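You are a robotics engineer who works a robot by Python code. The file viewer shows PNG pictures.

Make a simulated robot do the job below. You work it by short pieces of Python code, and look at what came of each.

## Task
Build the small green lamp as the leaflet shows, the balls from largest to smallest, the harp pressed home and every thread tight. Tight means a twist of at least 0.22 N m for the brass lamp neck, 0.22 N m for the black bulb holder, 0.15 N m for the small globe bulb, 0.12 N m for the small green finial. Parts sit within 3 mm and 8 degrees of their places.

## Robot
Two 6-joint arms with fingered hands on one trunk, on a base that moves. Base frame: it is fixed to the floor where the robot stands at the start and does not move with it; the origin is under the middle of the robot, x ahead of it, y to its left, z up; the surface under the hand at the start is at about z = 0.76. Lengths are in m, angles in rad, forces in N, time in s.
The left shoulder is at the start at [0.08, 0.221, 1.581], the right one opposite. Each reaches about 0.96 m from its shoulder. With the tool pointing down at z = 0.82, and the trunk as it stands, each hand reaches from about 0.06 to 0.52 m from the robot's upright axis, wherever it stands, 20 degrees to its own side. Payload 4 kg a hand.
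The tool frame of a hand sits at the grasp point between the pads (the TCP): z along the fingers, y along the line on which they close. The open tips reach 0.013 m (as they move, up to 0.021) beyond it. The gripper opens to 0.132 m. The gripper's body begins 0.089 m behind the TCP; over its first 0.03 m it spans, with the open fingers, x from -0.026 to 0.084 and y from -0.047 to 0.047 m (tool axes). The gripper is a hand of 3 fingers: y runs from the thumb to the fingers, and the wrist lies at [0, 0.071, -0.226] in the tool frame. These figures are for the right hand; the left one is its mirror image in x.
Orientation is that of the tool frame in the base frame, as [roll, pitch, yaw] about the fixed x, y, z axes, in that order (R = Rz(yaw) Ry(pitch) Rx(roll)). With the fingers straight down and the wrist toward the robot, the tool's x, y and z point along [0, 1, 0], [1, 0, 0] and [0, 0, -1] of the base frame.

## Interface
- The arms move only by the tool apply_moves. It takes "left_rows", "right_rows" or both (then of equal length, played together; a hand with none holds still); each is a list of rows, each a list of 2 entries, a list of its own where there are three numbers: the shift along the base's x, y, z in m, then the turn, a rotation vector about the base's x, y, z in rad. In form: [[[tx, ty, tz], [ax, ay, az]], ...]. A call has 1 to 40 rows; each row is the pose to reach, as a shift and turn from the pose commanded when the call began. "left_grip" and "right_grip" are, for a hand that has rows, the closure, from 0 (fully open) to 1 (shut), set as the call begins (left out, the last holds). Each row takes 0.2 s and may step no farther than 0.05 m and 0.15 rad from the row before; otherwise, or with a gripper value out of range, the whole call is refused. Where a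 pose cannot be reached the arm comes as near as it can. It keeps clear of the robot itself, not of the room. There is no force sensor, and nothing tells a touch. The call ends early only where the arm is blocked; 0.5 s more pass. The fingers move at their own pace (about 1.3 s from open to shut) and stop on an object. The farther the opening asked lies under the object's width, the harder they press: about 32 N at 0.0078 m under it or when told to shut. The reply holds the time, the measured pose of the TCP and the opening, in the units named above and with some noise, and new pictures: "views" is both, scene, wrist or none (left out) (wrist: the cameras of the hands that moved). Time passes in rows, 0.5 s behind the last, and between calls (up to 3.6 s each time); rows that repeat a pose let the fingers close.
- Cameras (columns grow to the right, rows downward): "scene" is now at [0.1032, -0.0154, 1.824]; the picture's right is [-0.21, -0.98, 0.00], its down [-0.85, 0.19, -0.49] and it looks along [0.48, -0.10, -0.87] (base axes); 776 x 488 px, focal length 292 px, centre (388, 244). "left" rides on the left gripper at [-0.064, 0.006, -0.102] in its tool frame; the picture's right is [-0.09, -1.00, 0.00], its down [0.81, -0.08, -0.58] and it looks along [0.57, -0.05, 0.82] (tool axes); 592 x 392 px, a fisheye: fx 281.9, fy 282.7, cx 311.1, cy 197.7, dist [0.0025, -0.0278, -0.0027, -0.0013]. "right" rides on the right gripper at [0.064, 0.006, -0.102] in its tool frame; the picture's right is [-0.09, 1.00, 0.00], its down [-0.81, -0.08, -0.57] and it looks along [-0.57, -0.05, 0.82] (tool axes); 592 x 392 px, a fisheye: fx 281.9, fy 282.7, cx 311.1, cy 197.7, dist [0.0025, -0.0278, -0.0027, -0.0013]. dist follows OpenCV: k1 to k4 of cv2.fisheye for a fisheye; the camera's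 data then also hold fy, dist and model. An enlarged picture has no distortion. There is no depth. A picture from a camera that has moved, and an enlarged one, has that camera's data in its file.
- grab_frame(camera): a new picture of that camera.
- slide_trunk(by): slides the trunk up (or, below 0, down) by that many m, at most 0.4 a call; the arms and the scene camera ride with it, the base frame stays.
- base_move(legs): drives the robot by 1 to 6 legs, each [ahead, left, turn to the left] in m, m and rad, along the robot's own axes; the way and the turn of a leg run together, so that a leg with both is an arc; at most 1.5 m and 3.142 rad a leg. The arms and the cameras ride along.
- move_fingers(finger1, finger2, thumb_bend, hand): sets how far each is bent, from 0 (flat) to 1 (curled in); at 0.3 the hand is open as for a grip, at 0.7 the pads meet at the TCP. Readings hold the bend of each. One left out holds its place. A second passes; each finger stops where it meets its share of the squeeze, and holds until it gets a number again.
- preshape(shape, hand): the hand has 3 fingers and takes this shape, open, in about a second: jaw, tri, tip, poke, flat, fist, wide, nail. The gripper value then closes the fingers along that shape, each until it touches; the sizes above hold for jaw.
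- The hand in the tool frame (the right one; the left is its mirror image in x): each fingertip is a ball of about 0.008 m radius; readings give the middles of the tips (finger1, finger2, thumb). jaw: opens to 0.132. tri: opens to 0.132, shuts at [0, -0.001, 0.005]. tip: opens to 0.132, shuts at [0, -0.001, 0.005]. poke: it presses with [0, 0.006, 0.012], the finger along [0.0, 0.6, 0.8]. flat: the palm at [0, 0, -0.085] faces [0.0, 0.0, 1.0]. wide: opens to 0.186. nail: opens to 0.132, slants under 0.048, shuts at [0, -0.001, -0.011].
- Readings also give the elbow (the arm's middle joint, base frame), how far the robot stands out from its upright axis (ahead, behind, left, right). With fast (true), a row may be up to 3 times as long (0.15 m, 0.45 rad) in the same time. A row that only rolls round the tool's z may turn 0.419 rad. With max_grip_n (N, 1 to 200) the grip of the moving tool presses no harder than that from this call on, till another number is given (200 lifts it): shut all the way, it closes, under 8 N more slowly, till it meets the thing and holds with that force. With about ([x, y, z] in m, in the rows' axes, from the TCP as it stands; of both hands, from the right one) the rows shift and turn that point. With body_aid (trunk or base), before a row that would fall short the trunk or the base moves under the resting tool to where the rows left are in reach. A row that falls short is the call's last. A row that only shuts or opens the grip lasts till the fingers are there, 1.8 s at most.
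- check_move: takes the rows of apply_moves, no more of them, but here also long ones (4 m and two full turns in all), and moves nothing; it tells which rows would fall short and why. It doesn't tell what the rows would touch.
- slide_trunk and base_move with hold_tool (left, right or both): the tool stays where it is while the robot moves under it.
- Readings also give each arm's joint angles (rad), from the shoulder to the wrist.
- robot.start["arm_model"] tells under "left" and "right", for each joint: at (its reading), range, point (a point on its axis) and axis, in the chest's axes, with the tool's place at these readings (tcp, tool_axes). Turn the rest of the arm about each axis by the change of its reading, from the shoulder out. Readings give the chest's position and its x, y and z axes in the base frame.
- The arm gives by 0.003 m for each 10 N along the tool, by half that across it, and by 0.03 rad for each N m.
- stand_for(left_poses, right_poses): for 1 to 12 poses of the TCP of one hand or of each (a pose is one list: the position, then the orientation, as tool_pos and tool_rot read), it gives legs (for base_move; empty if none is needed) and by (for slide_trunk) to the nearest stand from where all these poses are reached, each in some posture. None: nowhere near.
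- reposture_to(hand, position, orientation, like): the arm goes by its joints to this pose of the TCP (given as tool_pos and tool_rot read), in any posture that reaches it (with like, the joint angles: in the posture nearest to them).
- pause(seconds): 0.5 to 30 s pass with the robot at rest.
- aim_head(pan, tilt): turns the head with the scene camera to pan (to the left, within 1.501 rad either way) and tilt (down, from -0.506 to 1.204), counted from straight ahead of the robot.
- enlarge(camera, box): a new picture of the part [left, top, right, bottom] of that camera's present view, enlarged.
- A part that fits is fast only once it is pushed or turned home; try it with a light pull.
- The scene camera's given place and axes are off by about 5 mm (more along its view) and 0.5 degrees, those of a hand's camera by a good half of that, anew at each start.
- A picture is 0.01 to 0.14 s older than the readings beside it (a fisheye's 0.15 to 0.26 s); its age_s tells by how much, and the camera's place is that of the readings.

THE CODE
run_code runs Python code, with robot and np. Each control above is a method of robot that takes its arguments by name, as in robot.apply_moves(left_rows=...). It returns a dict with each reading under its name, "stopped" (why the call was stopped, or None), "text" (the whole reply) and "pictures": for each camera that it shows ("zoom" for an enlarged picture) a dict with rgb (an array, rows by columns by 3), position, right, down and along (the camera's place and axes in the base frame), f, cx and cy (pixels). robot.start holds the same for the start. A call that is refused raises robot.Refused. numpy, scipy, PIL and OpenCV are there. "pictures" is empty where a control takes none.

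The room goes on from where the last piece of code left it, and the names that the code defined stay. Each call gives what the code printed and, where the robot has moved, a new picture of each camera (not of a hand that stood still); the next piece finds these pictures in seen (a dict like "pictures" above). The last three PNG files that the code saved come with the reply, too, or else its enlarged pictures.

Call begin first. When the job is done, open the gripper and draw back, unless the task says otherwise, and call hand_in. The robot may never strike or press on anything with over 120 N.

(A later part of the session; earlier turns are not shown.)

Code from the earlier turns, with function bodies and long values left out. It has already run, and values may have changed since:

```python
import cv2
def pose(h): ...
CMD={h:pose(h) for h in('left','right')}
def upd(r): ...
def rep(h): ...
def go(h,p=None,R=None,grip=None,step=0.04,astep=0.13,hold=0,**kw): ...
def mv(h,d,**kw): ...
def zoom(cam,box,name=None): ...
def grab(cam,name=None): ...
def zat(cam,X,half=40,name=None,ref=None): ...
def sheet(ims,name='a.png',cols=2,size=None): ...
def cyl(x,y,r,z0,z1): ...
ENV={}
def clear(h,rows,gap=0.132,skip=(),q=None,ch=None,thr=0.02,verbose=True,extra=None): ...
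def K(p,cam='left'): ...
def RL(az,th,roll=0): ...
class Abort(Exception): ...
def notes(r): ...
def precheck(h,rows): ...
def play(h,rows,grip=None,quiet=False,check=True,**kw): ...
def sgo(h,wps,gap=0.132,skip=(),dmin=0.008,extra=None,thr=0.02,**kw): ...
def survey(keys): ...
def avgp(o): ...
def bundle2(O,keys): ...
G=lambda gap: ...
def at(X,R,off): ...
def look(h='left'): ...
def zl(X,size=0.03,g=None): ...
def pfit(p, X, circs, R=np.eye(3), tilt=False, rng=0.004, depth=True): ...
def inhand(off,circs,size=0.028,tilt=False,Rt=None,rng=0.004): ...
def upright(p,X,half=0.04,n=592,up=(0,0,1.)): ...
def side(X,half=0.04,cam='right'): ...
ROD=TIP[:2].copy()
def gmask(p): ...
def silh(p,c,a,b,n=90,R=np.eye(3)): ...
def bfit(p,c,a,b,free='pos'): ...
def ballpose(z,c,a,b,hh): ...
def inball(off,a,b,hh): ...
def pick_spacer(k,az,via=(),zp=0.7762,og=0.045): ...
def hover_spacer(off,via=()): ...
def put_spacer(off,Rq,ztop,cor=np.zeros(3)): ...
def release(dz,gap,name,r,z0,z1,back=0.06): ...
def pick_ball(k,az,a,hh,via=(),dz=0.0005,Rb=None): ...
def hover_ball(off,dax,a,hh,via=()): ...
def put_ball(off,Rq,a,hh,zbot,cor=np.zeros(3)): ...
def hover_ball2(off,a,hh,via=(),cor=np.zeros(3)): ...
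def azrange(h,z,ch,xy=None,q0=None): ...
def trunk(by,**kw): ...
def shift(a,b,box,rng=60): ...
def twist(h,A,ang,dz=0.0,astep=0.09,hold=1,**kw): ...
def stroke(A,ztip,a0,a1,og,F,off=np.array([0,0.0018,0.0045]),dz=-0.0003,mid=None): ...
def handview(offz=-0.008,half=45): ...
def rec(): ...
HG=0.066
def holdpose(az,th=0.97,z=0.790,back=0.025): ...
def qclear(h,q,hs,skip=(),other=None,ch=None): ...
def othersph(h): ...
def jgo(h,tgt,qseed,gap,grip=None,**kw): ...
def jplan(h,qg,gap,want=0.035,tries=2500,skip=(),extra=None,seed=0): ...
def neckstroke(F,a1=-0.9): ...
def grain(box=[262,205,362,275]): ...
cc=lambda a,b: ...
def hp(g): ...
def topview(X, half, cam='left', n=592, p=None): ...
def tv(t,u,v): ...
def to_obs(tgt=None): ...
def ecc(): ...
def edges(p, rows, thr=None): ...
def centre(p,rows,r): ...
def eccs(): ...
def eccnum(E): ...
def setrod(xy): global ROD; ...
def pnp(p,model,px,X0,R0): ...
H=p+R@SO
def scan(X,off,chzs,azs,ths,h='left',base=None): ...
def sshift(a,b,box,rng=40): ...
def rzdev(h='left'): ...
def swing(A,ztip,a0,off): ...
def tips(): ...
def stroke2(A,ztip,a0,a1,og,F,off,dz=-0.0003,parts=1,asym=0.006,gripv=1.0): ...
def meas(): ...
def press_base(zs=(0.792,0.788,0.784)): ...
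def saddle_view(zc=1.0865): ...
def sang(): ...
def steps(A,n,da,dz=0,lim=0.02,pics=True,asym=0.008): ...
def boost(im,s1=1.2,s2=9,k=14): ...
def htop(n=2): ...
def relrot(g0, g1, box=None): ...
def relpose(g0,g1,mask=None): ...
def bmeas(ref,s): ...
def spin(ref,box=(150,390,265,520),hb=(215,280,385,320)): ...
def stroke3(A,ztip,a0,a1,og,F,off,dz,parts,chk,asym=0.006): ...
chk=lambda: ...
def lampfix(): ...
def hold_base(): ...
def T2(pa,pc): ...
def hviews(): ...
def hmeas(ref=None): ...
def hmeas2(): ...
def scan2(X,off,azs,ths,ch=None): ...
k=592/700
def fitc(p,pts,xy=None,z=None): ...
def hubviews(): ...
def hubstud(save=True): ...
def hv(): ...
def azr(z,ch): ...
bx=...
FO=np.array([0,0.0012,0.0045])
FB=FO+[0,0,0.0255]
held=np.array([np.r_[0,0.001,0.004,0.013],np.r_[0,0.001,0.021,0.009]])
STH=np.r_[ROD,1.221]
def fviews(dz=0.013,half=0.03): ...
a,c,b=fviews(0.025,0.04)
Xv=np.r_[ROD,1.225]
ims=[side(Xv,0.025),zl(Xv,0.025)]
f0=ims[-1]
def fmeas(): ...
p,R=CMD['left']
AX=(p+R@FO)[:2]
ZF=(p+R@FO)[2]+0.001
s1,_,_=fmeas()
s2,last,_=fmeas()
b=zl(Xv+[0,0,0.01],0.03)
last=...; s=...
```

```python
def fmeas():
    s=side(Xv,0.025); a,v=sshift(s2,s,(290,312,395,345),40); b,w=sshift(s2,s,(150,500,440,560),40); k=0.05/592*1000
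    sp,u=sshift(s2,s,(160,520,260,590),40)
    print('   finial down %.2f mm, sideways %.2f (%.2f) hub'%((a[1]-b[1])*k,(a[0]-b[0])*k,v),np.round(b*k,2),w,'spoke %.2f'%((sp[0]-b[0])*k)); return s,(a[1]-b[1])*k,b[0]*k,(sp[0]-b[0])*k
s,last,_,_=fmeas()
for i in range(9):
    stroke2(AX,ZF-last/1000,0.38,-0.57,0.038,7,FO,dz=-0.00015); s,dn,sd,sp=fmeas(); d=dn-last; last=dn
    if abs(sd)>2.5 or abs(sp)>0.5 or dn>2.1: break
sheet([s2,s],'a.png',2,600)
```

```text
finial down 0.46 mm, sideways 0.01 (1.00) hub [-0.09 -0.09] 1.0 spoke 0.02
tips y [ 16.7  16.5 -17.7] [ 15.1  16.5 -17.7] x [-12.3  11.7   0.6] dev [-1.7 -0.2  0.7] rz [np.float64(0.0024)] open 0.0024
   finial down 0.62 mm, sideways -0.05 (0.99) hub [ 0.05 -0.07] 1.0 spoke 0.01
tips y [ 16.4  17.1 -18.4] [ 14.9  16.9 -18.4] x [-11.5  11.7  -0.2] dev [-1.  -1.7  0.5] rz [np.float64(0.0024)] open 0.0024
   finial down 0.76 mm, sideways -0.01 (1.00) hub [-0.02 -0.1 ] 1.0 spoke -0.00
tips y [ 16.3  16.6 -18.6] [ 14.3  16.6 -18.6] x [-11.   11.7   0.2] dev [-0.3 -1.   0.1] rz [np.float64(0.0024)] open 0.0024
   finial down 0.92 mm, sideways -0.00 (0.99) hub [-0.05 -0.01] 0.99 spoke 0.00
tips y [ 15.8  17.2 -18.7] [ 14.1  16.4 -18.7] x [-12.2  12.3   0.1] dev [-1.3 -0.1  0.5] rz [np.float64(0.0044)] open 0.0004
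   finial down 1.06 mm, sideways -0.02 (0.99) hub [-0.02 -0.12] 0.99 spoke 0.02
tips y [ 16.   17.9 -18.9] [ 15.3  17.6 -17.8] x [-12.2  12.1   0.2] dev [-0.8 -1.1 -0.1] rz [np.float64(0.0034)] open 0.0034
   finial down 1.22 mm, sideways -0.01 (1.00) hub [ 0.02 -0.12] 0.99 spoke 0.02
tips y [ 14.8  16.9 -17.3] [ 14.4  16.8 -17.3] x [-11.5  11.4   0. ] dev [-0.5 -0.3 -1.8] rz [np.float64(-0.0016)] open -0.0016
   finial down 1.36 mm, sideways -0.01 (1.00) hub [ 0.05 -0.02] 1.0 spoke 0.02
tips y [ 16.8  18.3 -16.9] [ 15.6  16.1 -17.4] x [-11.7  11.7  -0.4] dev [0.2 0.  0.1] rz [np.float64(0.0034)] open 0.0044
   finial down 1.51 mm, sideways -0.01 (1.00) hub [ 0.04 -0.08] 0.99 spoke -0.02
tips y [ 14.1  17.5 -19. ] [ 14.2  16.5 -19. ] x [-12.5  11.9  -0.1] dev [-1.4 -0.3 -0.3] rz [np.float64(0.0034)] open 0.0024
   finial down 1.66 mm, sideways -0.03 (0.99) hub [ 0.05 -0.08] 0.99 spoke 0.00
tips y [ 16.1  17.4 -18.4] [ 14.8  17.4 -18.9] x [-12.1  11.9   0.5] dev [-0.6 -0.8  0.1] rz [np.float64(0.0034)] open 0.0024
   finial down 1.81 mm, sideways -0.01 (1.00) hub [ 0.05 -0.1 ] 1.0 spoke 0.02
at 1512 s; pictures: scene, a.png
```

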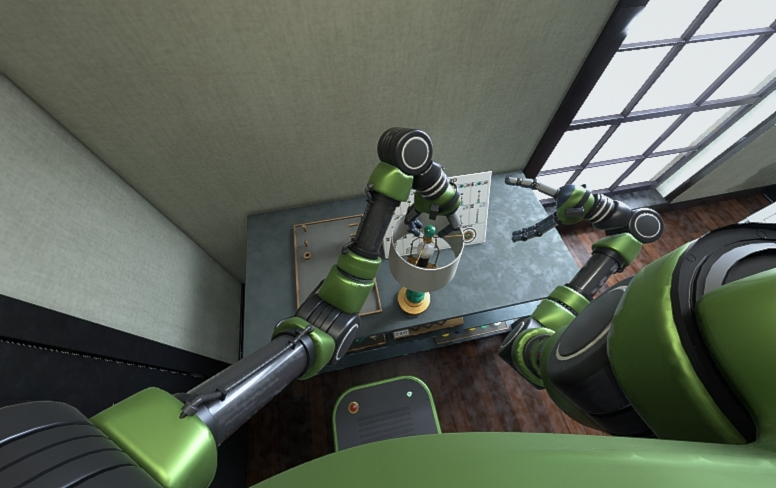

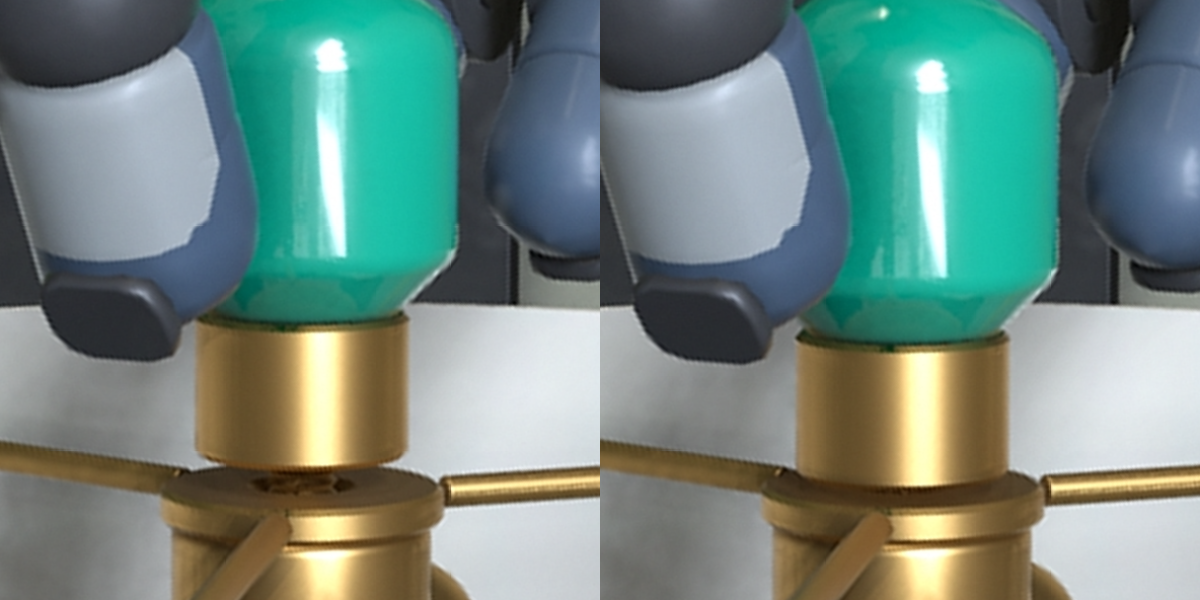

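```python
for i in range(4):
    stroke2(AX,ZF-last/1000,0.38,-0.57,0.038,7,FO,dz=-0.00015); s,dn,sd,sp=fmeas(); d=dn-last; last=dn
    if abs(sd)>2.5 or abs(sp)>0.5 or d<0.09: break
sheet([s,side(np.r_[ROD,1.0],0.25,'scene')],'a.png',2,600)
for ha in (0.25,0.1,-0.05):
    for z_,bk in ((0.825,0.075),(0.784,0.025)):
        c_=clear('right',[holdpose(ha,z=z_,back=bk)],HG,q=np.array([0.5,-0.1,0,0.9,1.1,-1.27,-0.45]),skip=['lbase','lstep','table'],thr=0.06)
```

```text
tips y [ 14.5  17.1 -17.9] [ 14.5  17.1 -17.9] x [-12.2  11.8   0.3] dev [-1.7 -0.7  0.1] rz [np.float64(-0.0006)] open -0.0016
   finial down 1.96 mm, sideways -0.03 (1.00) hub [-0.02 -0.13] 0.99 spoke -0.01
tips y [ 15.7  17.8 -19. ] [ 13.9  17.8 -17.8] x [-11.7  11.2  -0.4] dev [ 0.2 -1.9 -0.1] rz [np.float64(0.0024)] open 0.0004
   finial down 2.11 mm, sideways -0.01 (0.99) hub [-0.02 -0.14] 0.99 spoke -0.02
tips y [ 15.3  17.3 -19.2] [ 15.3  15.6 -18.4] x [-12.   12.2   0.1] dev [-0.9 -1.5 -0.5] rz [np.float64(-0.0016)] open -0.0036
   finial down 2.25 mm, sideways 0.00 (1.00) hub [ 0.09 -0.04] 0.99 spoke 0.01
tips y [ 15.1  17.6 -18.3] [ 15.3  16.8 -18.3] x [-11.3  12.6  -0.7] dev [-0.9  0.2 -0.1] rz [np.float64(-0.0026)] open 0.0014
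   finial down 2.41 mm, sideways -0.02 (1.00) hub [-0.04 -0.12] 0.99 spoke -0.00
end q [ 0.67 -0.26  0.    1.18  0.98 -1.46 -0.37] margin 0.55 jump 0.28 close: {'stA': (0.0568, 'tip', 0), 'stB': (0.029, 'tip', 0)}
end q [ 0.48 -0.07  0.    0.84  1.12 -1.25 -0.44] margin 0.76 jump 0.06 close: {'stA': (0.0146, 'tip', 0), 'stB': (-0.0031, 'tip', 0), 'stC': (0.0251, 'cam', 0), 'stD': (0.0442, 'cam', 0)}
end q [ 0.58 -0.34  0.    1.24  1.11 -1.28 -0.3 ] margin 0.73 jump 0.34 close: {'stA': (0.0568, 'tip', 0), 'stB': (0.029, 'tip', 0)}
end q [ 0.4  -0.15  0.    0.91  1.27 -1.1  -0.38] margin 0.87 jump 0.17 close: {'stA': (0.0146, 'tip', 0), 'stB': (-0.0031, 'tip', 0), 'stC': (0.0251, 'cam', 0), 'stD': (0.0442, 'cam', 0)}
end q [ 0.4  -0.41  0.    1.28  1.29 -1.03 -0.22] margin 0.74 jump 0.38 close: {'stA': (0.0568, 'tip', 0), 'stB': (0.029, 'tip', 0)}
end q [ 0.27 -0.2   0.    0.96  1.45 -0.91 -0.34] margin 0.92 jump 0.36 close: {'stA': (0.0146, 'tip', 0), 'stB': (-0.0031, 'tip', 0), 'stC': (0.0251, 'cam', 0), 'stD': (0.0442, 'cam', 0)}
at 1545 s; pictures: scene, a.png
```

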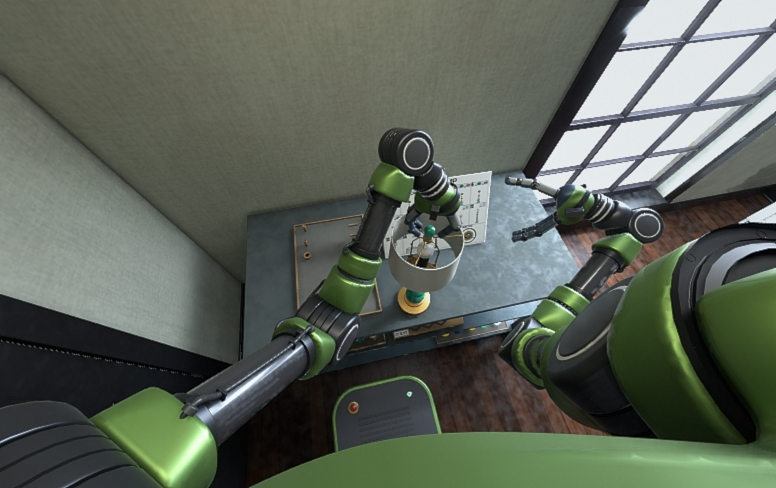

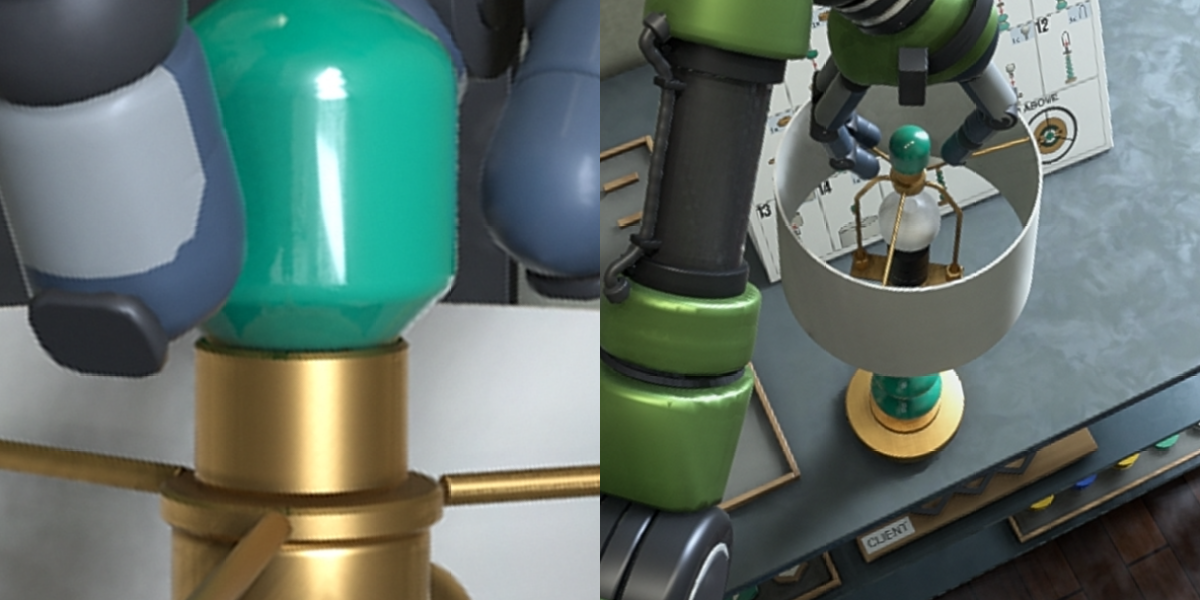

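```python
HA=0.1; qh=np.array([0.58,-0.34,0,1.24,1.11,-1.28,-0.3])
ENV['shadeT']=cyl(*ROD,0.125,1.06,1.24)
go('right',grip=G(HG),hold=1,quiet=True)
hold_base(); g_a=grab('right')
ENV['shadeT']=cyl(*ROD,0.096,1.088,1.217)
sheet([g_a,side(np.r_[ROD,0.80],0.1,'scene')],'a.png',2,592)
```

```text
end clearances 0.081 0.031
path [[ 1.06 -0.13  0.    1.76  1.39 -1.54  1.85]
 [ 0.65 -0.32  0.    1.56  0.81 -1.37  1.72]
 [ 0.48 -0.37  0.    1.54  1.03 -1.37  0.99]
 [ 0.58 -0.34  0.    1.24  1.11 -1.28 -0.3 ]]
right pos [ 0.4767 -0.2474  0.833 ] dev(mm) [-0.2 -0.5  0.6] rdev [ 0.    -0.002  0.005] gap 0.0653 q [ 0.59 -0.35  0.    1.24  1.11 -1.29 -0.3 ] t 1553.9
end q [ 0.39 -0.2   0.    1.03  1.23 -1.12 -0.3 ] margin 0.77 jump 0.06 close: {'lbase': (0.0127, 'tip', 3), 'lstep': (0.0096, 'tip', 3), 'stA': (0.0177, 'tip', 3)}
right pos [ 0.5267 -0.2406  0.8113] dev(mm) [0.  1.3 0.9] rdev [-0.     0.001  0.001] gap 0.0968 q [ 0.4  -0.21  0.    1.06  1.23 -1.13 -0.3 ] t 1555.9
at 1556 s; pictures: scene, right, a.png
```

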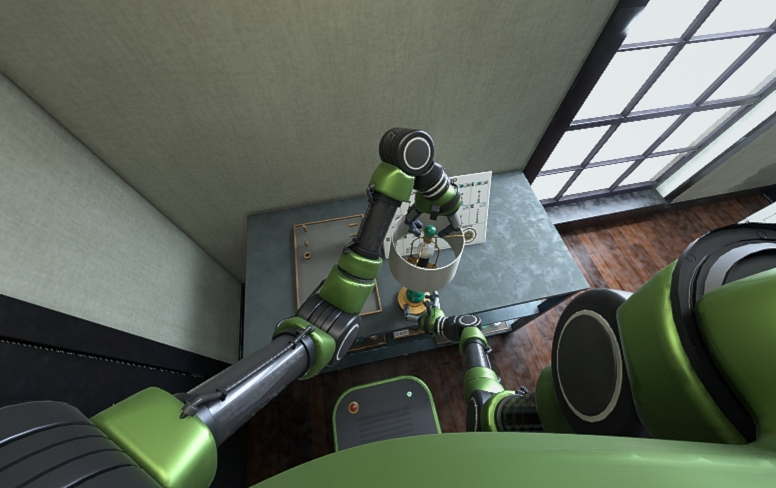

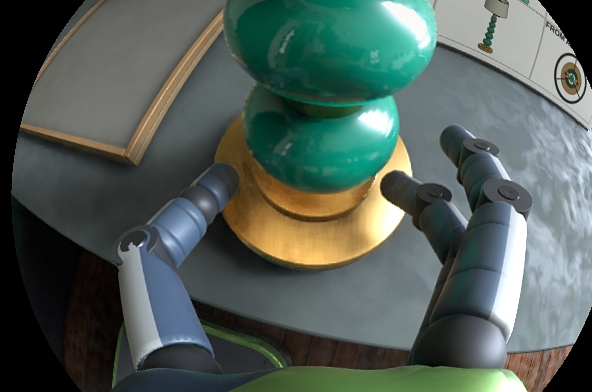

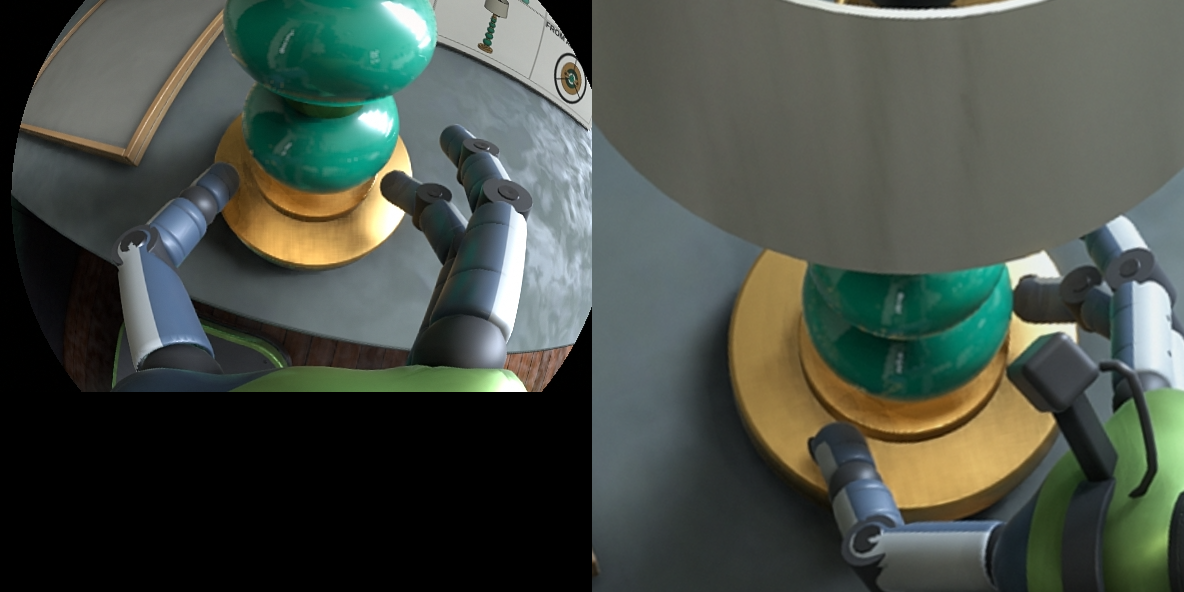

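```python
setrod([0.552,-0.242]); press_base()
MK=np.zeros((392,592),np.uint8); MK[8:385,45:570]=255; cv2.circle(MK,(312,118),172,0,-1); MK[130:,95:250]=0; MK[160:,350:525]=0; MK[260:,250:385]=0
def spokes():
    Xc=np.r_[AX,1.21]; return topview(Xc,0.1,'scene',p=K(zat('scene',Xc,50),'scene'))
t0=spokes()
def fstroke(F,gripv,n,da,lim,a0=0.38):
    swing(AX,ZF-0.0027,a0,FO)
    go('left',grip=gripv,hold=4,max_grip_n=F,quiet=True,check=False); rb=rzdev(); print('grip',np.round(tips()[:,1]*1000,1),round(rb,4))
    steps(AX,n,da,pics=False,lim=lim,asym=0.0065)
    g0=grab('left'); r0=rzdev()
    go('left',grip=G(0.038),hold=2,quiet=True,check=False); g1=grab('left'); rp=relpose(g0,g1,MK); print('  spring-back: joints %.4f'%(r0-rzdev()),'camera',rp)
    return -rp[0][2]
for i in range(5):
    sb=fstroke(8,G(0.014),3,-0.31,0.012)
    if sb>0.003: break
sheet([t0,spokes()],'a.png',2,592)
```

```text
right pos [ 0.5275 -0.2427  0.7999] dev(mm) [0.8 1.  0.5] rdev [-0.001 -0.006  0.002] gap 0.0968 q [ 0.41 -0.18  0.    0.97  1.26 -1.12 -0.35] t 1557.1
   tips z [0.8149 0.7918 0.7933]
right pos [ 0.5273 -0.2428  0.7975] dev(mm) [0.6 0.9 2.1] rdev [ 0.003 -0.006  0.003] gap 0.0968 q [ 0.41 -0.16  0.    0.94  1.26 -1.13 -0.36] t 1557.6
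   tips z [0.8123 0.7892 0.7911]
right pos [ 0.5274 -0.2431  0.7972] dev(mm) [0.7 0.6 5.8] rdev [ 0.006 -0.012  0.004] gap 0.0971 q [ 0.42 -0.16  0.    0.92  1.27 -1.13 -0.38] t 1558.2
   tips z [0.8119 0.7888 0.7909]
grip [ 16.3  17.6 -17.8] 0.0026
az 0.07 y [ 16.3  16.8 -17.8] x [-11.   12.2   0.7] z [5.2 4.8 4.2] rdev [-0.0014 -0.0021 -0.0004] dev [-0.8 -1.2 -0.7]
az -0.24 y [ 16.3  16.8 -17.1] x [-11.   12.2   0.6] z [5.2 4.8 3.1] rdev [ 0.0003 -0.0011 -0.0006] dev [-0.6 -0.9 -1.4]
az -0.55 y [ 16.3  16.8 -18.6] x [-11.   12.2   0.2] z [5.2 4.8 3.2] rdev [-0.0038 -0.0012 -0.0016] dev [-1.8 -0.8 -0.5]
  spring-back: joints -0.0000 camera (array([ 0.0005, -0.0001, -0.0297]), array([-1. , -0.1,  0.2]), 209, 25, 0.00042)
at 1568 s; pictures: scene, right, a.png
```

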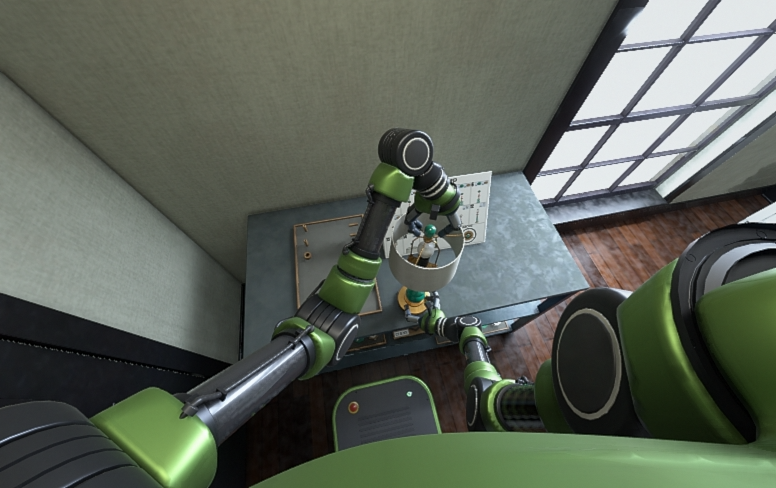

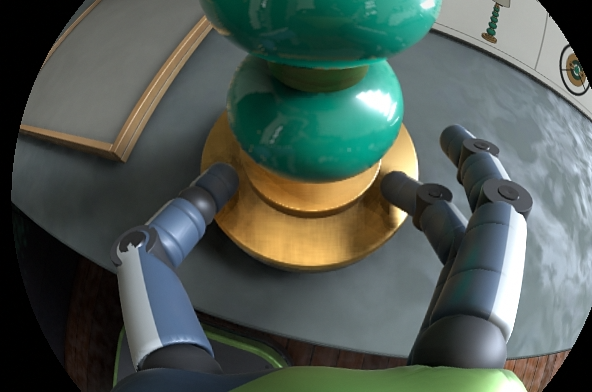

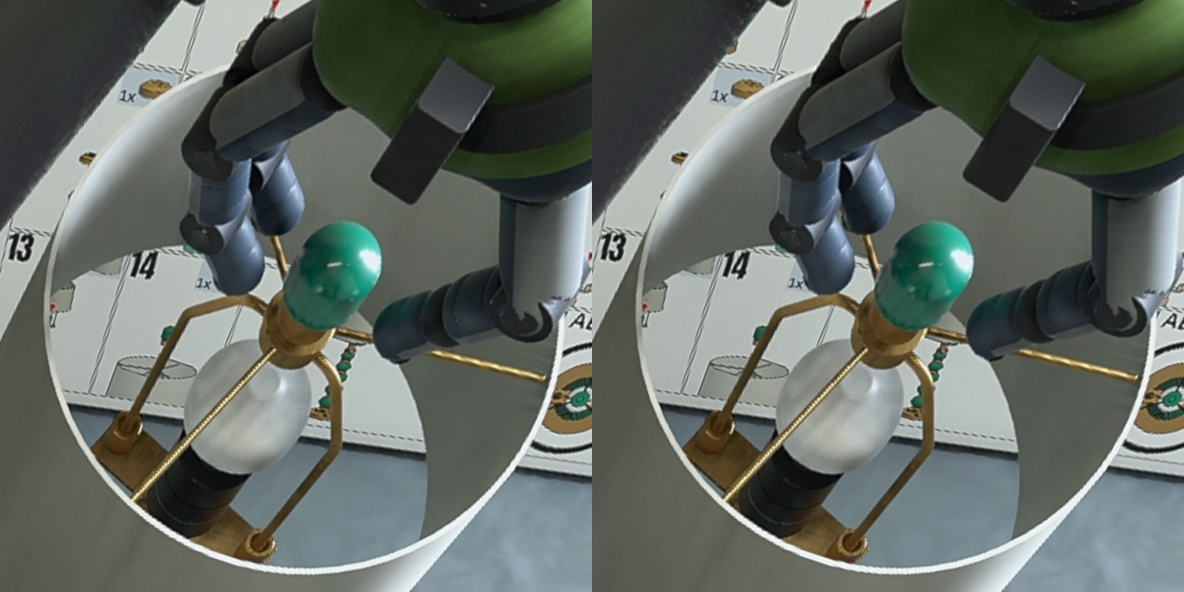

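```python
def fstroke(F,gripv,n,da,lim,a0=0.38):
    swing(AX,ZF-0.0027,a0,FO)
    go('left',grip=gripv,hold=4,max_grip_n=F,quiet=True,check=False); rb=rzdev(); print('grip',np.round(tips()[:,1]*1000,1),round(rb,4))
    steps(AX,n,da,pics=False,lim=lim,asym=0.0065)
    upd(robot.pause(seconds=0.5)); g0=grab('left'); r0=rzdev()
    go('left',grip=G(0.038),hold=3,quiet=True,check=False); g1=grab('left'); rp=relpose(g0,g1,MK); print('  spring-back: joints %.4f'%(r0-rzdev()),'camera',rp)
    return -rp[0][2]
for i in range(5):
    sb=fstroke(8,G(0.014),3,-0.31,0.012)
    if sb>0.002: break
sheet([t0,spokes()],'a.png',2,592)
```

```text
grip [ 17.   17.5 -18.2] 0.0016
az 0.07 y [ 17.   17.3 -18.2] x [-10.8  12.9   0.1] z [4.7 4.8 3.6] rdev [-0.0033 -0.0042  0.0006] dev [-0.7 -1.9  0.8]
az -0.24 y [ 16.2  17.3 -18.2] x [-11.8  12.9   0.1] z [4.  4.8 3.6] rdev [-0.0052 -0.0059 -0.0016] dev [-0.3 -0.5 -1.3]
az -0.55 y [ 16.2  17.3 -18.2] x [-11.8  12.9   0.1] z [4.  4.8 3.6] rdev [-0.0027  0.0005  0.0004] dev [-1.8 -0.7  0. ]
  spring-back: joints 0.0000 camera (array([-0.0001,  0.0002,  0.0007]), array([0.4, 0.3, 0. ]), 213, 33, 8e-05)
grip [ 16.9  16.3 -18.4] 0.0026
az 0.07 y [ 16.9  16.3 -18.4] x [-11.9  12.2  -0.4] z [5.1 4.7 4.3] rdev [ 0.0008 -0.003   0.0026] dev [-1.6 -0.9 -1.2]
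az -0.24 y [ 16.9  16.3 -18.4] x [-11.9  12.2  -0.4] z [5.1 4.7 4.3] rdev [-0.0013  0.0013  0.0004] dev [-1.4 -0.6 -0.9]
az -0.55 y [ 16.9  15.9 -18.4] x [-11.9  12.4  -0.4] z [5.1 4.1 4.3] rdev [-0.0042  0.0038  0.0024] dev [-1.3 -1.1 -1.4]
  spring-back: joints -0.0010 camera (array([-0.    ,  0.    ,  0.0011]), array([0.6, 0.8, 0.2]), 199, 41, 0.00019)
grip [ 16.8  17.7 -17.1] -0.0024
az 0.07 y [ 15.   16.3 -15.8] x [-12.   12.   -0.1] z [3.4 5.1 3.2] rdev [-0.0064 -0.0025 -0.0004] dev [-1.2 -0.9  0. ]
az -0.24 y [ 15.   15.3 -15.2] x [-12.   12.1  -0.2] z [3.4 6.1 3.1] rdev [-0.0059 -0.0006 -0.0006] dev [-1.1 -1.3 -0.2]
az -0.55 y [ 15.1  15.3 -15.2] x [-11.8  12.1  -0.2] z [4.7 6.1 3.1] rdev [-0.0019 -0.      0.0034] dev [-0.7  0.1  0.1]
  spring-back: joints 0.0000 camera (array([ 0.    ,  0.0002, -0.0008]), array([-0.1,  0.3,  0. ]), 220, 38, 8e-05)
grip [ 15.9  16.6 -18.2] 0.0026
az 0.07 y [ 15.9  15.6 -18.2] x [-11.4  12.    0.3] z [4.3 5.1 2.4] rdev [-0.0034 -0.0022  0.0006] dev [-1.1  0.5 -0.4]
az -0.24 y [ 15.9  15.6 -18.2] x [-11.4  12.    0.3] z [4.3 5.1 2.4] rdev [-0.0027 -0.0045  0.0044] dev [-0.8 -0.9  0.4]
az -0.55 y [ 15.9  15.6 -18.2] x [-11.4  12.    0.3] z [4.3 5.1 2.4] rdev [-0.0026 -0.0031  0.0104] dev [-1.  -1.2  0.6]
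  spring-back: joints 0.0090 camera (array([ 0.0004,  0.001 , -0.0083]), array([ 0.8,  0. , -0.4]), 186, 38, 0.00048)
at 1610 s; pictures: scene, a.png
```

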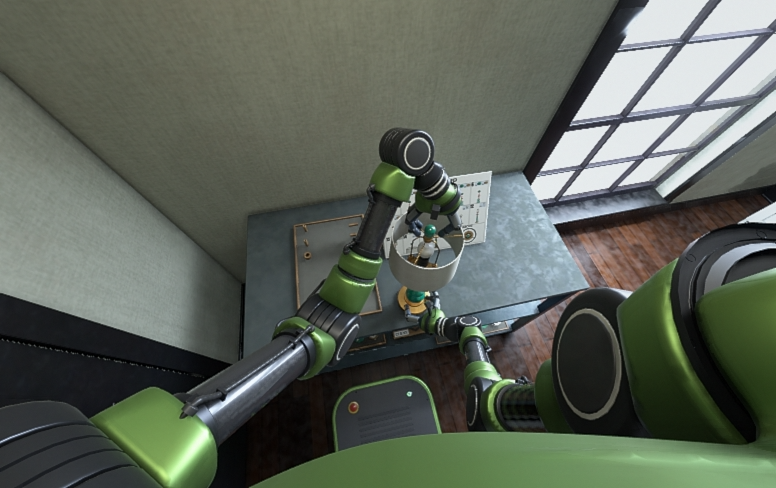

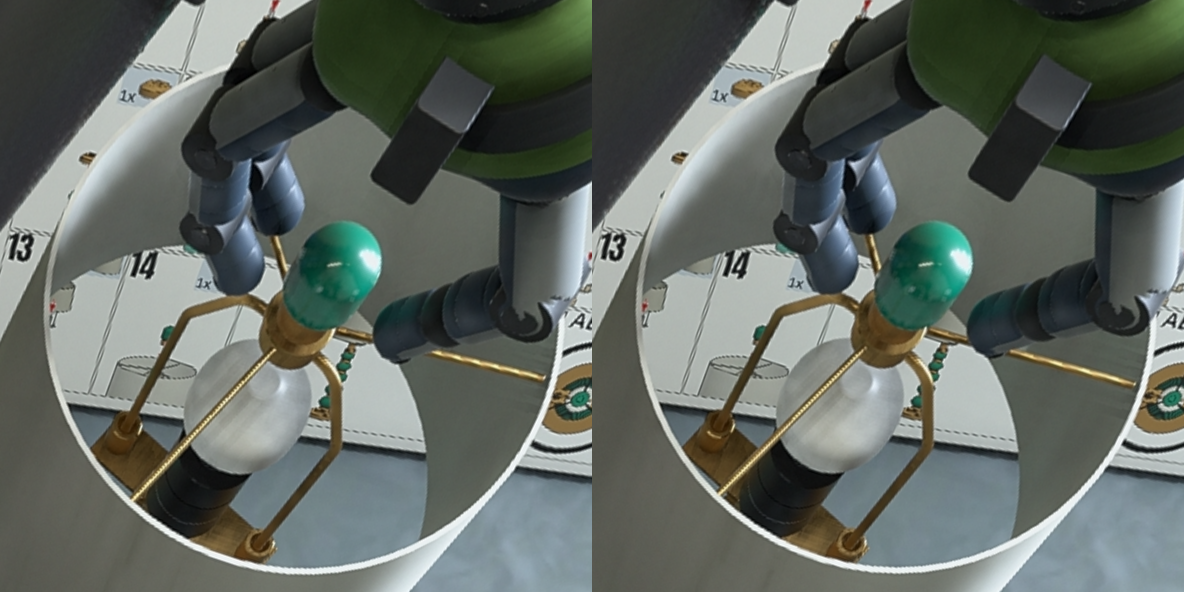

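```python
sb=fstroke(11,G(0.013),6,-0.07,0.0125,a0=0.0)
rep('right'); sheet([t0,spokes()],'a.png',2,592)
```

```text
grip [ 16.4  16.  -18.4] 0.0056
az -0.07 y [ 16.4  16.  -18.4] x [-11.7  12.3   0.5] z [5.  5.  2.8] rdev [-0.0038 -0.0028  0.0074] dev [-1.1 -1.5 -1. ]
az -0.14 y [ 16.4  16.  -18.4] x [-11.7  12.3   0.5] z [5.  5.  2.8] rdev [-0.0014  0.0012  0.0094] dev [-0.8 -1.5 -0.9]
az -0.21 y [ 16.4  16.  -18.4] x [-11.7  12.3   0.5] z [5.  5.  2.8] rdev [-0.0045  0.0009  0.0054] dev [-0.8 -1.5 -1.1]
az -0.28 y [ 16.4  16.  -18.4] x [-11.7  12.3   0.5] z [5.  5.  2.8] rdev [-0.      0.0021  0.0114] dev [-0.9 -1.5 -1. ]
az -0.35 y [ 16.4  16.  -18.4] x [-11.7  12.3   0.5] z [5.  5.  2.8] rdev [-0.0021  0.0018  0.0084] dev [-0.7 -1.6 -1. ]
az -0.42 y [ 16.4  16.  -18.4] x [-11.7  12.3   0.5] z [5.  5.  2.8] rdev [-0.0045 -0.0013  0.0074] dev [-1.1 -1.5 -0.9]
  spring-back: joints 0.0050 camera (array([-0.0002, -0.0001, -0.0044]), array([-0.5,  0.5,  0.2]), 196, 30, 0.00011)
right pos [ 0.5279 -0.2431  0.7966] dev(mm) [1.2 0.6 5.2] rdev [ 0.007 -0.013  0.004] gap 0.0971 q [ 0.42 -0.16  0.    0.92  1.27 -1.13 -0.38] t 1619.7
at 1620 s; pictures: scene, left, a.png
```

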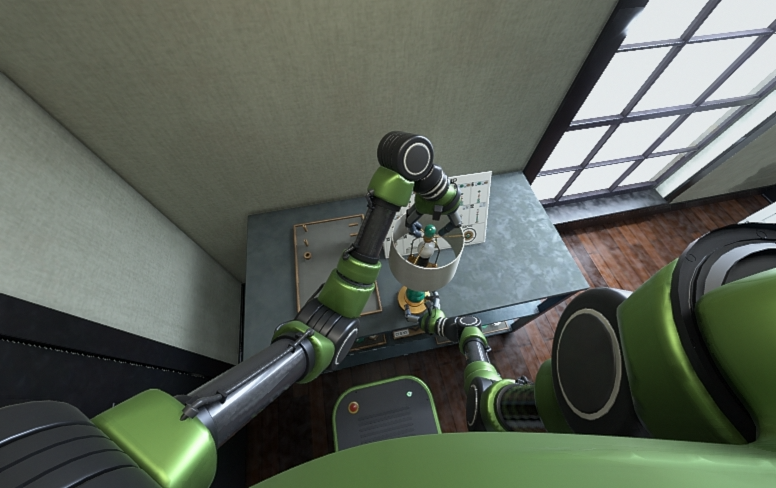

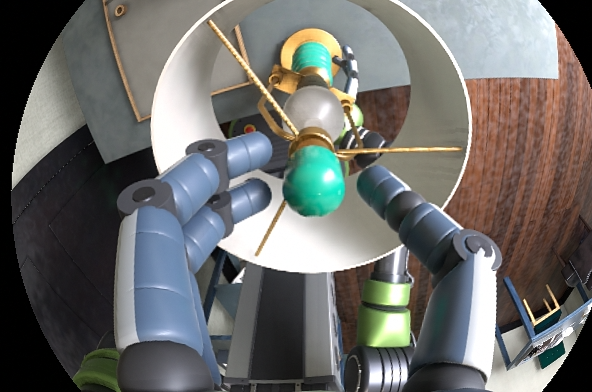

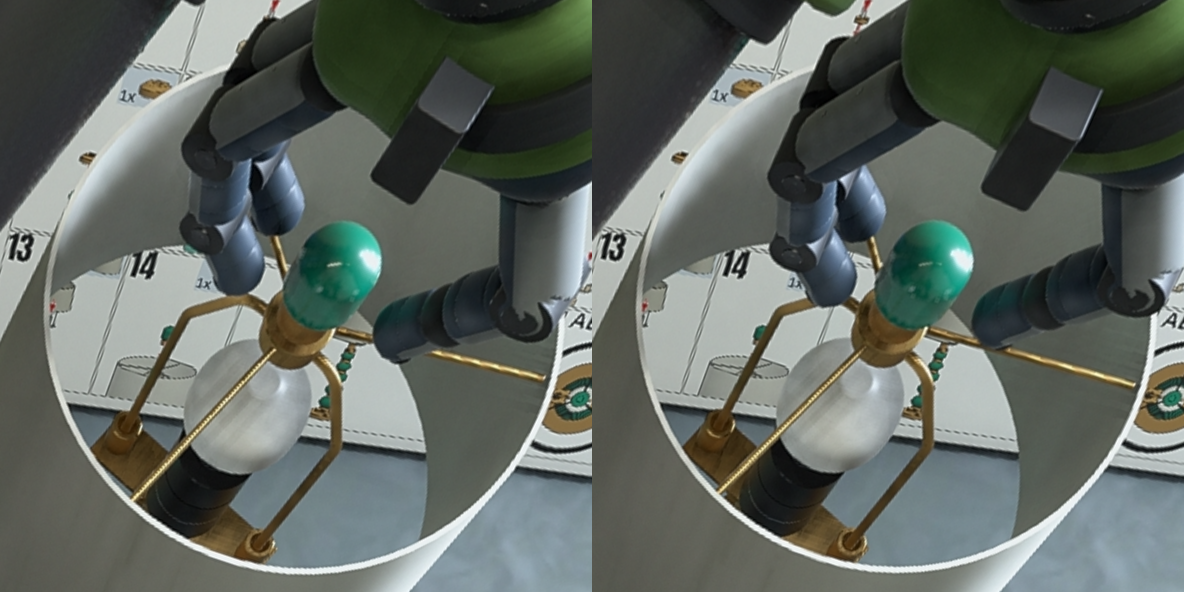

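```python
rep('left'); rep('right')
```

```text
left pos [ 0.5503 -0.2408  1.2402] dev(mm) [-1.2  0.5  0.4] rdev [-0.001 -0.003  0.   ] gap 0.0392 q [-0.73  0.54  0.    1.73  0.66 -1.87  2.31] t 1619.7
right pos [ 0.5279 -0.2431  0.7966] dev(mm) [1.2 0.6 5.2] rdev [ 0.007 -0.013  0.004] gap 0.0971 q [ 0.42 -0.16  0.    0.92  1.27 -1.13 -0.38] t 1619.7
at 1620 s; pictures: none, as the robot has not moved
```

```python
t1=spokes()
s=fstroke(14,G(0.0105),6,-0.07,0.0125,a0=0.1)
t2=spokes()
sheet([t0,t1,t2],'sp.png')
```

```text
grip [ 14.6  17.5 -17. ] 0.0026
az 0.03 y [ 14.6  17.5 -17. ] x [-11.6  12.2  -0.2] z [3.6 4.9 2.8] rdev [-0.0056 -0.0012  0.0076] dev [-0.6 -1.  -1.8]
az -0.04 y [ 14.6  17.5 -17. ] x [-11.6  12.2  -0.2] z [3.6 4.9 2.8] rdev [-0.0027 -0.0019  0.0104] dev [-0.8 -1.2 -1.8]
az -0.11 y [ 16.2  15.5 -17. ] x [-12.6  12.   -0.2] z [4.3 5.2 2.8] rdev [-0.0074  0.0018  0.0104] dev [ 0.3 -0.5 -0.2]
az -0.18 y [ 16.2  16.6 -17. ] x [-12.6  12.3  -0.2] z [4.3 4.4 2.8] rdev [-0.0052  0.003   0.0064] dev [ 0.1 -0.3 -0.2]
az -0.25 y [ 16.2  16.6 -17. ] x [-12.6  12.3  -0.2] z [4.3 4.4 2.8] rdev [-0.0059 -0.0047  0.0064] dev [-1.  -0.  -0.4]
az -0.32 y [ 16.2  16.6 -17. ] x [-12.6  12.3  -0.2] z [4.3 4.4 2.8] rdev [-0.0062 -0.0043  0.0034] dev [-0.8 -0.1 -0.4]
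  spring-back: joints 0.0030 camera (array([-0.0001, -0.0006, -0.0056]), array([-1.1,  0.3,  1. ]), 173, 27, 0.00048)
at 1631 s; pictures: scene, left, sp.png
```

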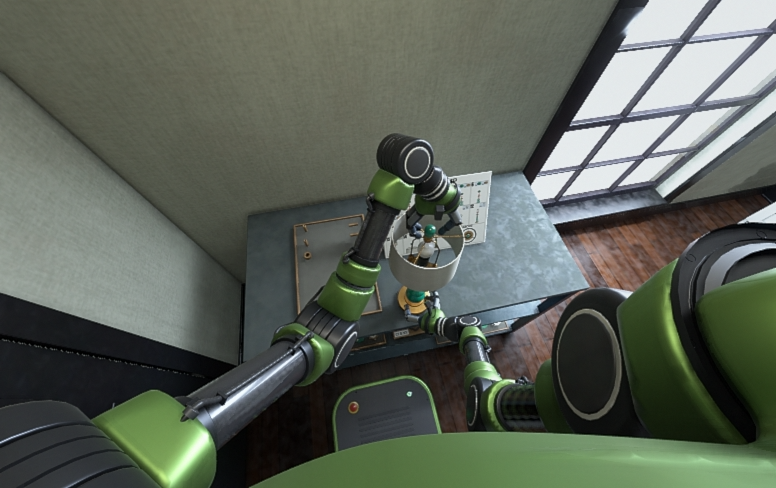

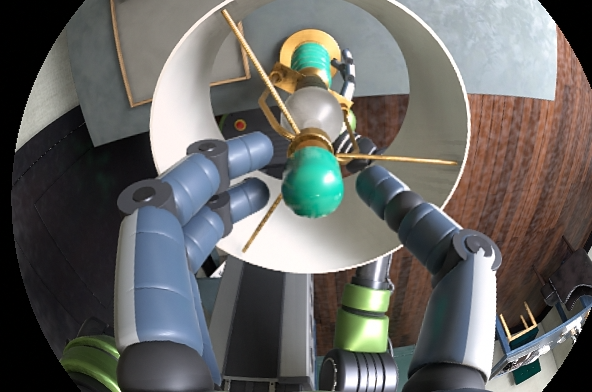

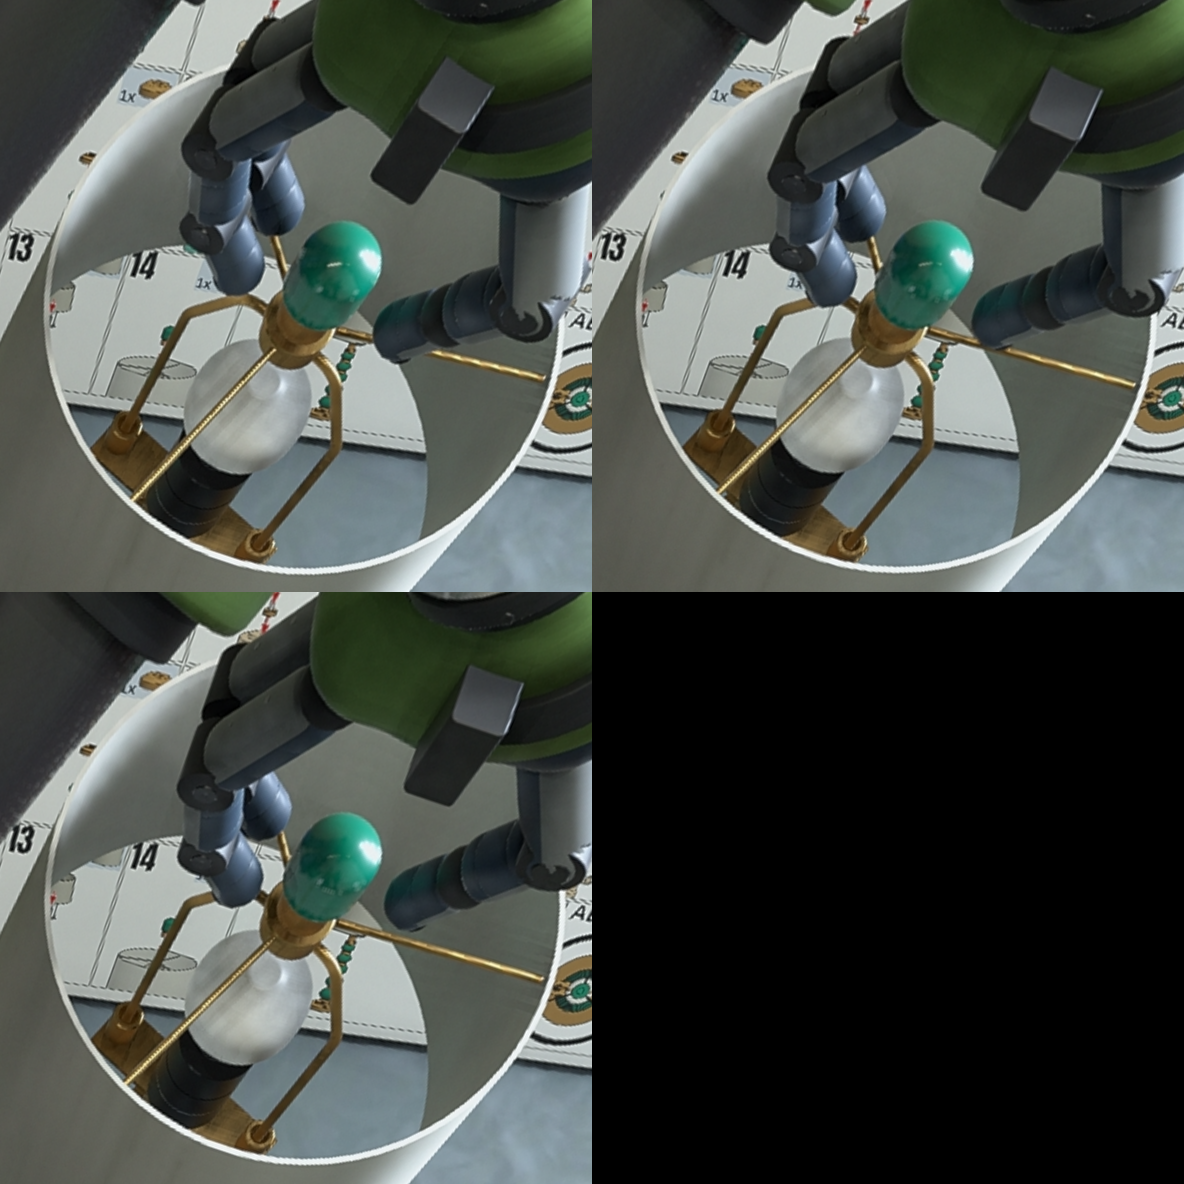

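```python
from PIL import Image
def crop(im,box,s=4):
    a=im if isinstance(im,np.ndarray) else (im['rgb'] if isinstance(im,dict) else np.array(im))
    return np.array(Image.fromarray(a).crop(box).resize(((box[2]-box[0])*s,(box[3]-box[1])*s),Image.BICUBIC))
print(type(t0), getattr(t0,'shape',None))
za=zoom('left',[313-50,180-50,313+50,180+50])
zb=side(np.r_[AX,1.232],0.03,'scene')
H=t0.shape[0]; k=H/592
bx=[int(k*255),int(k*210),int(k*405),int(k*360)]
sheet([crop(t0,bx),crop(t1,bx),crop(t2,bx),za,zb],'fin.png',3,500)
```

```text
<class 'dict'> None
Traceback (most recent call last):
  File "code222", line 8, in <module>
    H=t0.shape[0]; k=H/592
      ^^^^^^^^
AttributeError: 'dict' object has no attribute 'shape'
at 1631 s; pictures: 3050_zoom.png, 3052_zoom.png
```

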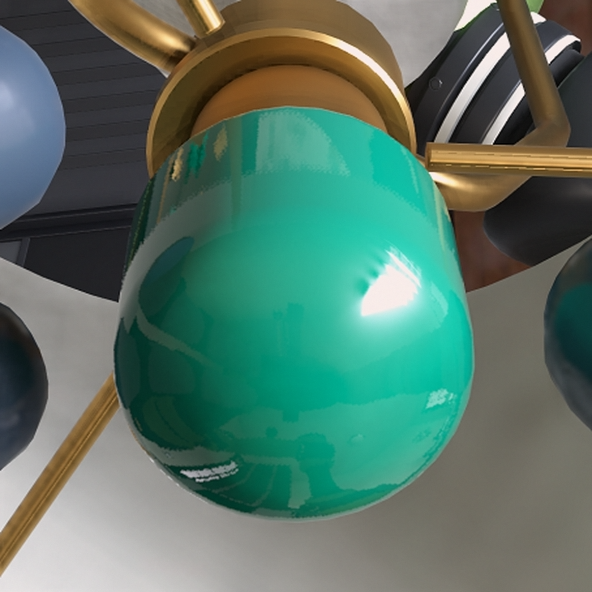

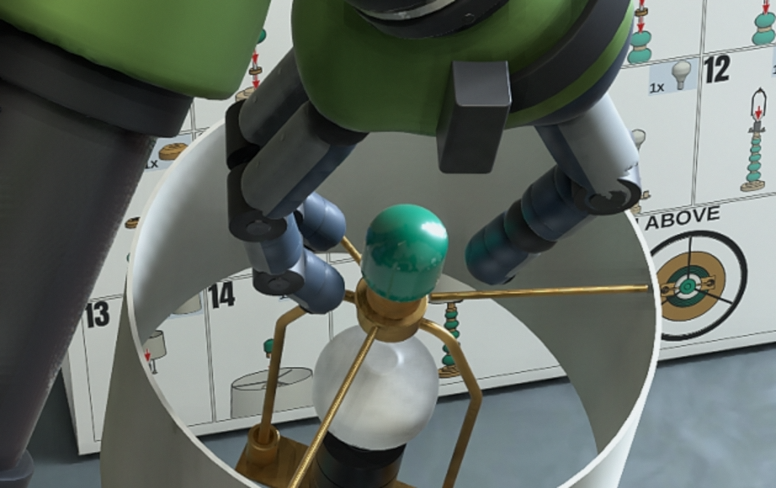

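```python
s=fstroke(16,G(0.010),2,-0.06,0.0135,a0=0.1)
print('held twist ~%.2f N m'%(s/0.03))
t3=spokes()
sheet([t0,t3],'sp.png')
```

```text
grip [ 15.4  16.2 -16.8] -0.0014
az 0.04 y [ 15.4  16.2 -16.6] x [-12.1  12.6  -0.5] z [5.  4.7 3.3] rdev [-0.0006 -0.      0.0046] dev [-0.8  0.9 -1.4]
az -0.02 y [ 15.4  16.2 -16.6] x [-12.1  12.6  -0.5] z [5.  4.7 3.3] rdev [-0.0027 -0.007   0.0104] dev [-0.7  0.9 -1.2]
  spring-back: joints 0.0050 camera (array([ 0.0001,  0.    , -0.005 ]), array([ 0. , -0.4,  1.6]), 114, 49, 0.00052)
held twist ~0.17 N m
at 1640 s; pictures: scene, left, sp.png
```

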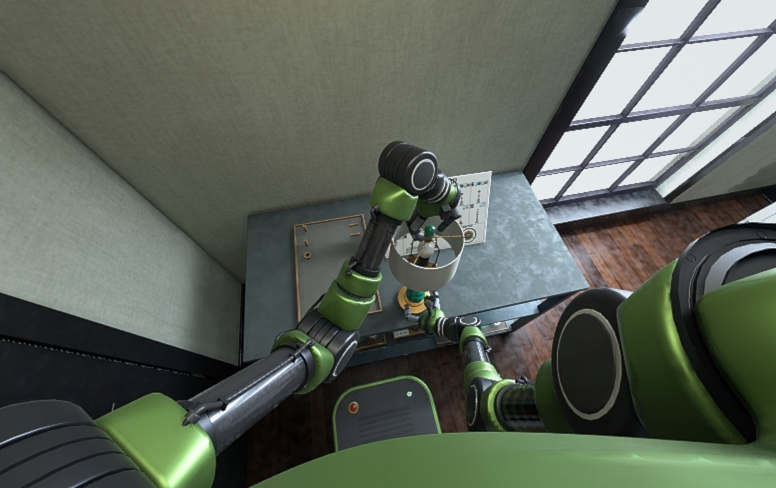

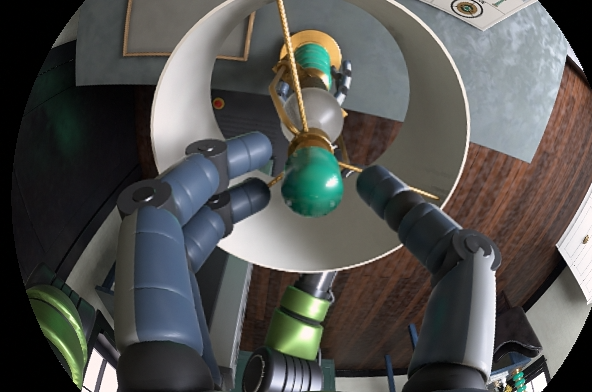

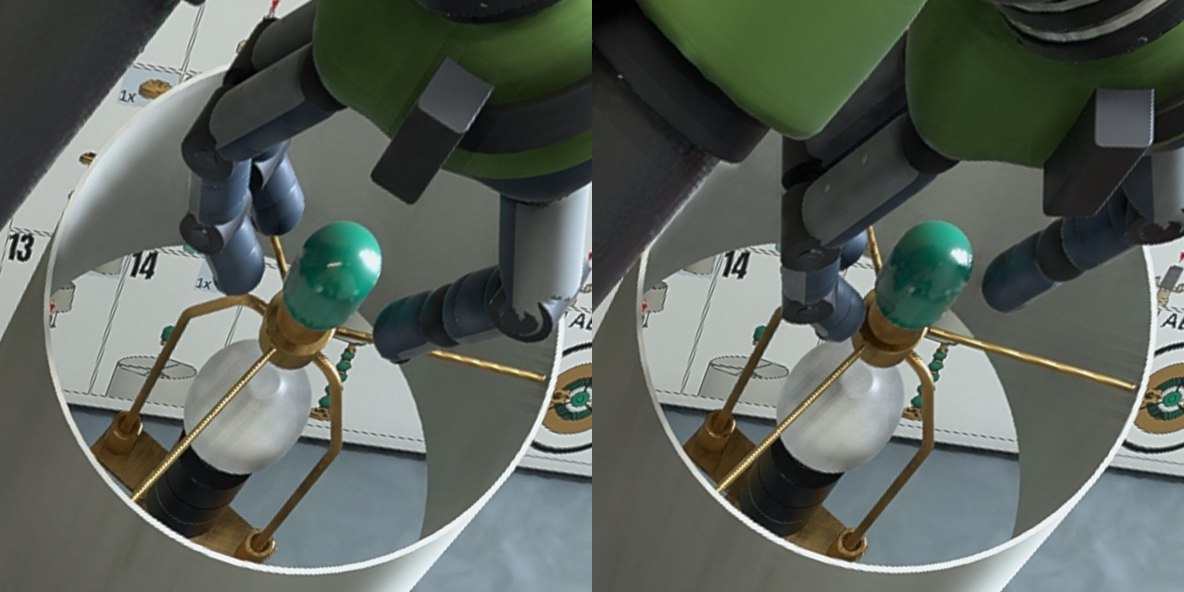

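```python
s=fstroke(28,G(0.008),2,-0.055,0.016,a0=0.1)
print('held twist ~%.2f N m'%(s/0.03))
t4=spokes()
sheet([t3,t4],'sp.png')
```

```text
grip [ 16.   15.6 -16.3] 0.0006
az 0.04 y [ 16.   15.6 -16.3] x [-12.3  11.7  -0.7] z [3.9 4.2 2.3] rdev [-0.0035 -0.0022  0.0056] dev [-0.3 -1.4 -1.4]
az -0.01 y [ 16.   14.9 -16.3] x [-12.3  11.7  -0.7] z [3.9 3.7 2.3] rdev [-0.0006 -0.003   0.0136] dev [-0.2 -1.5 -1.4]
  spring-back: joints 0.0062 camera (array([-0.0014,  0.0004, -0.0055]), array([ 0.3, -0.4,  0.3]), 138, 63, 0.00046)
held twist ~0.18 N m
at 1646 s; pictures: scene, sp.png
```

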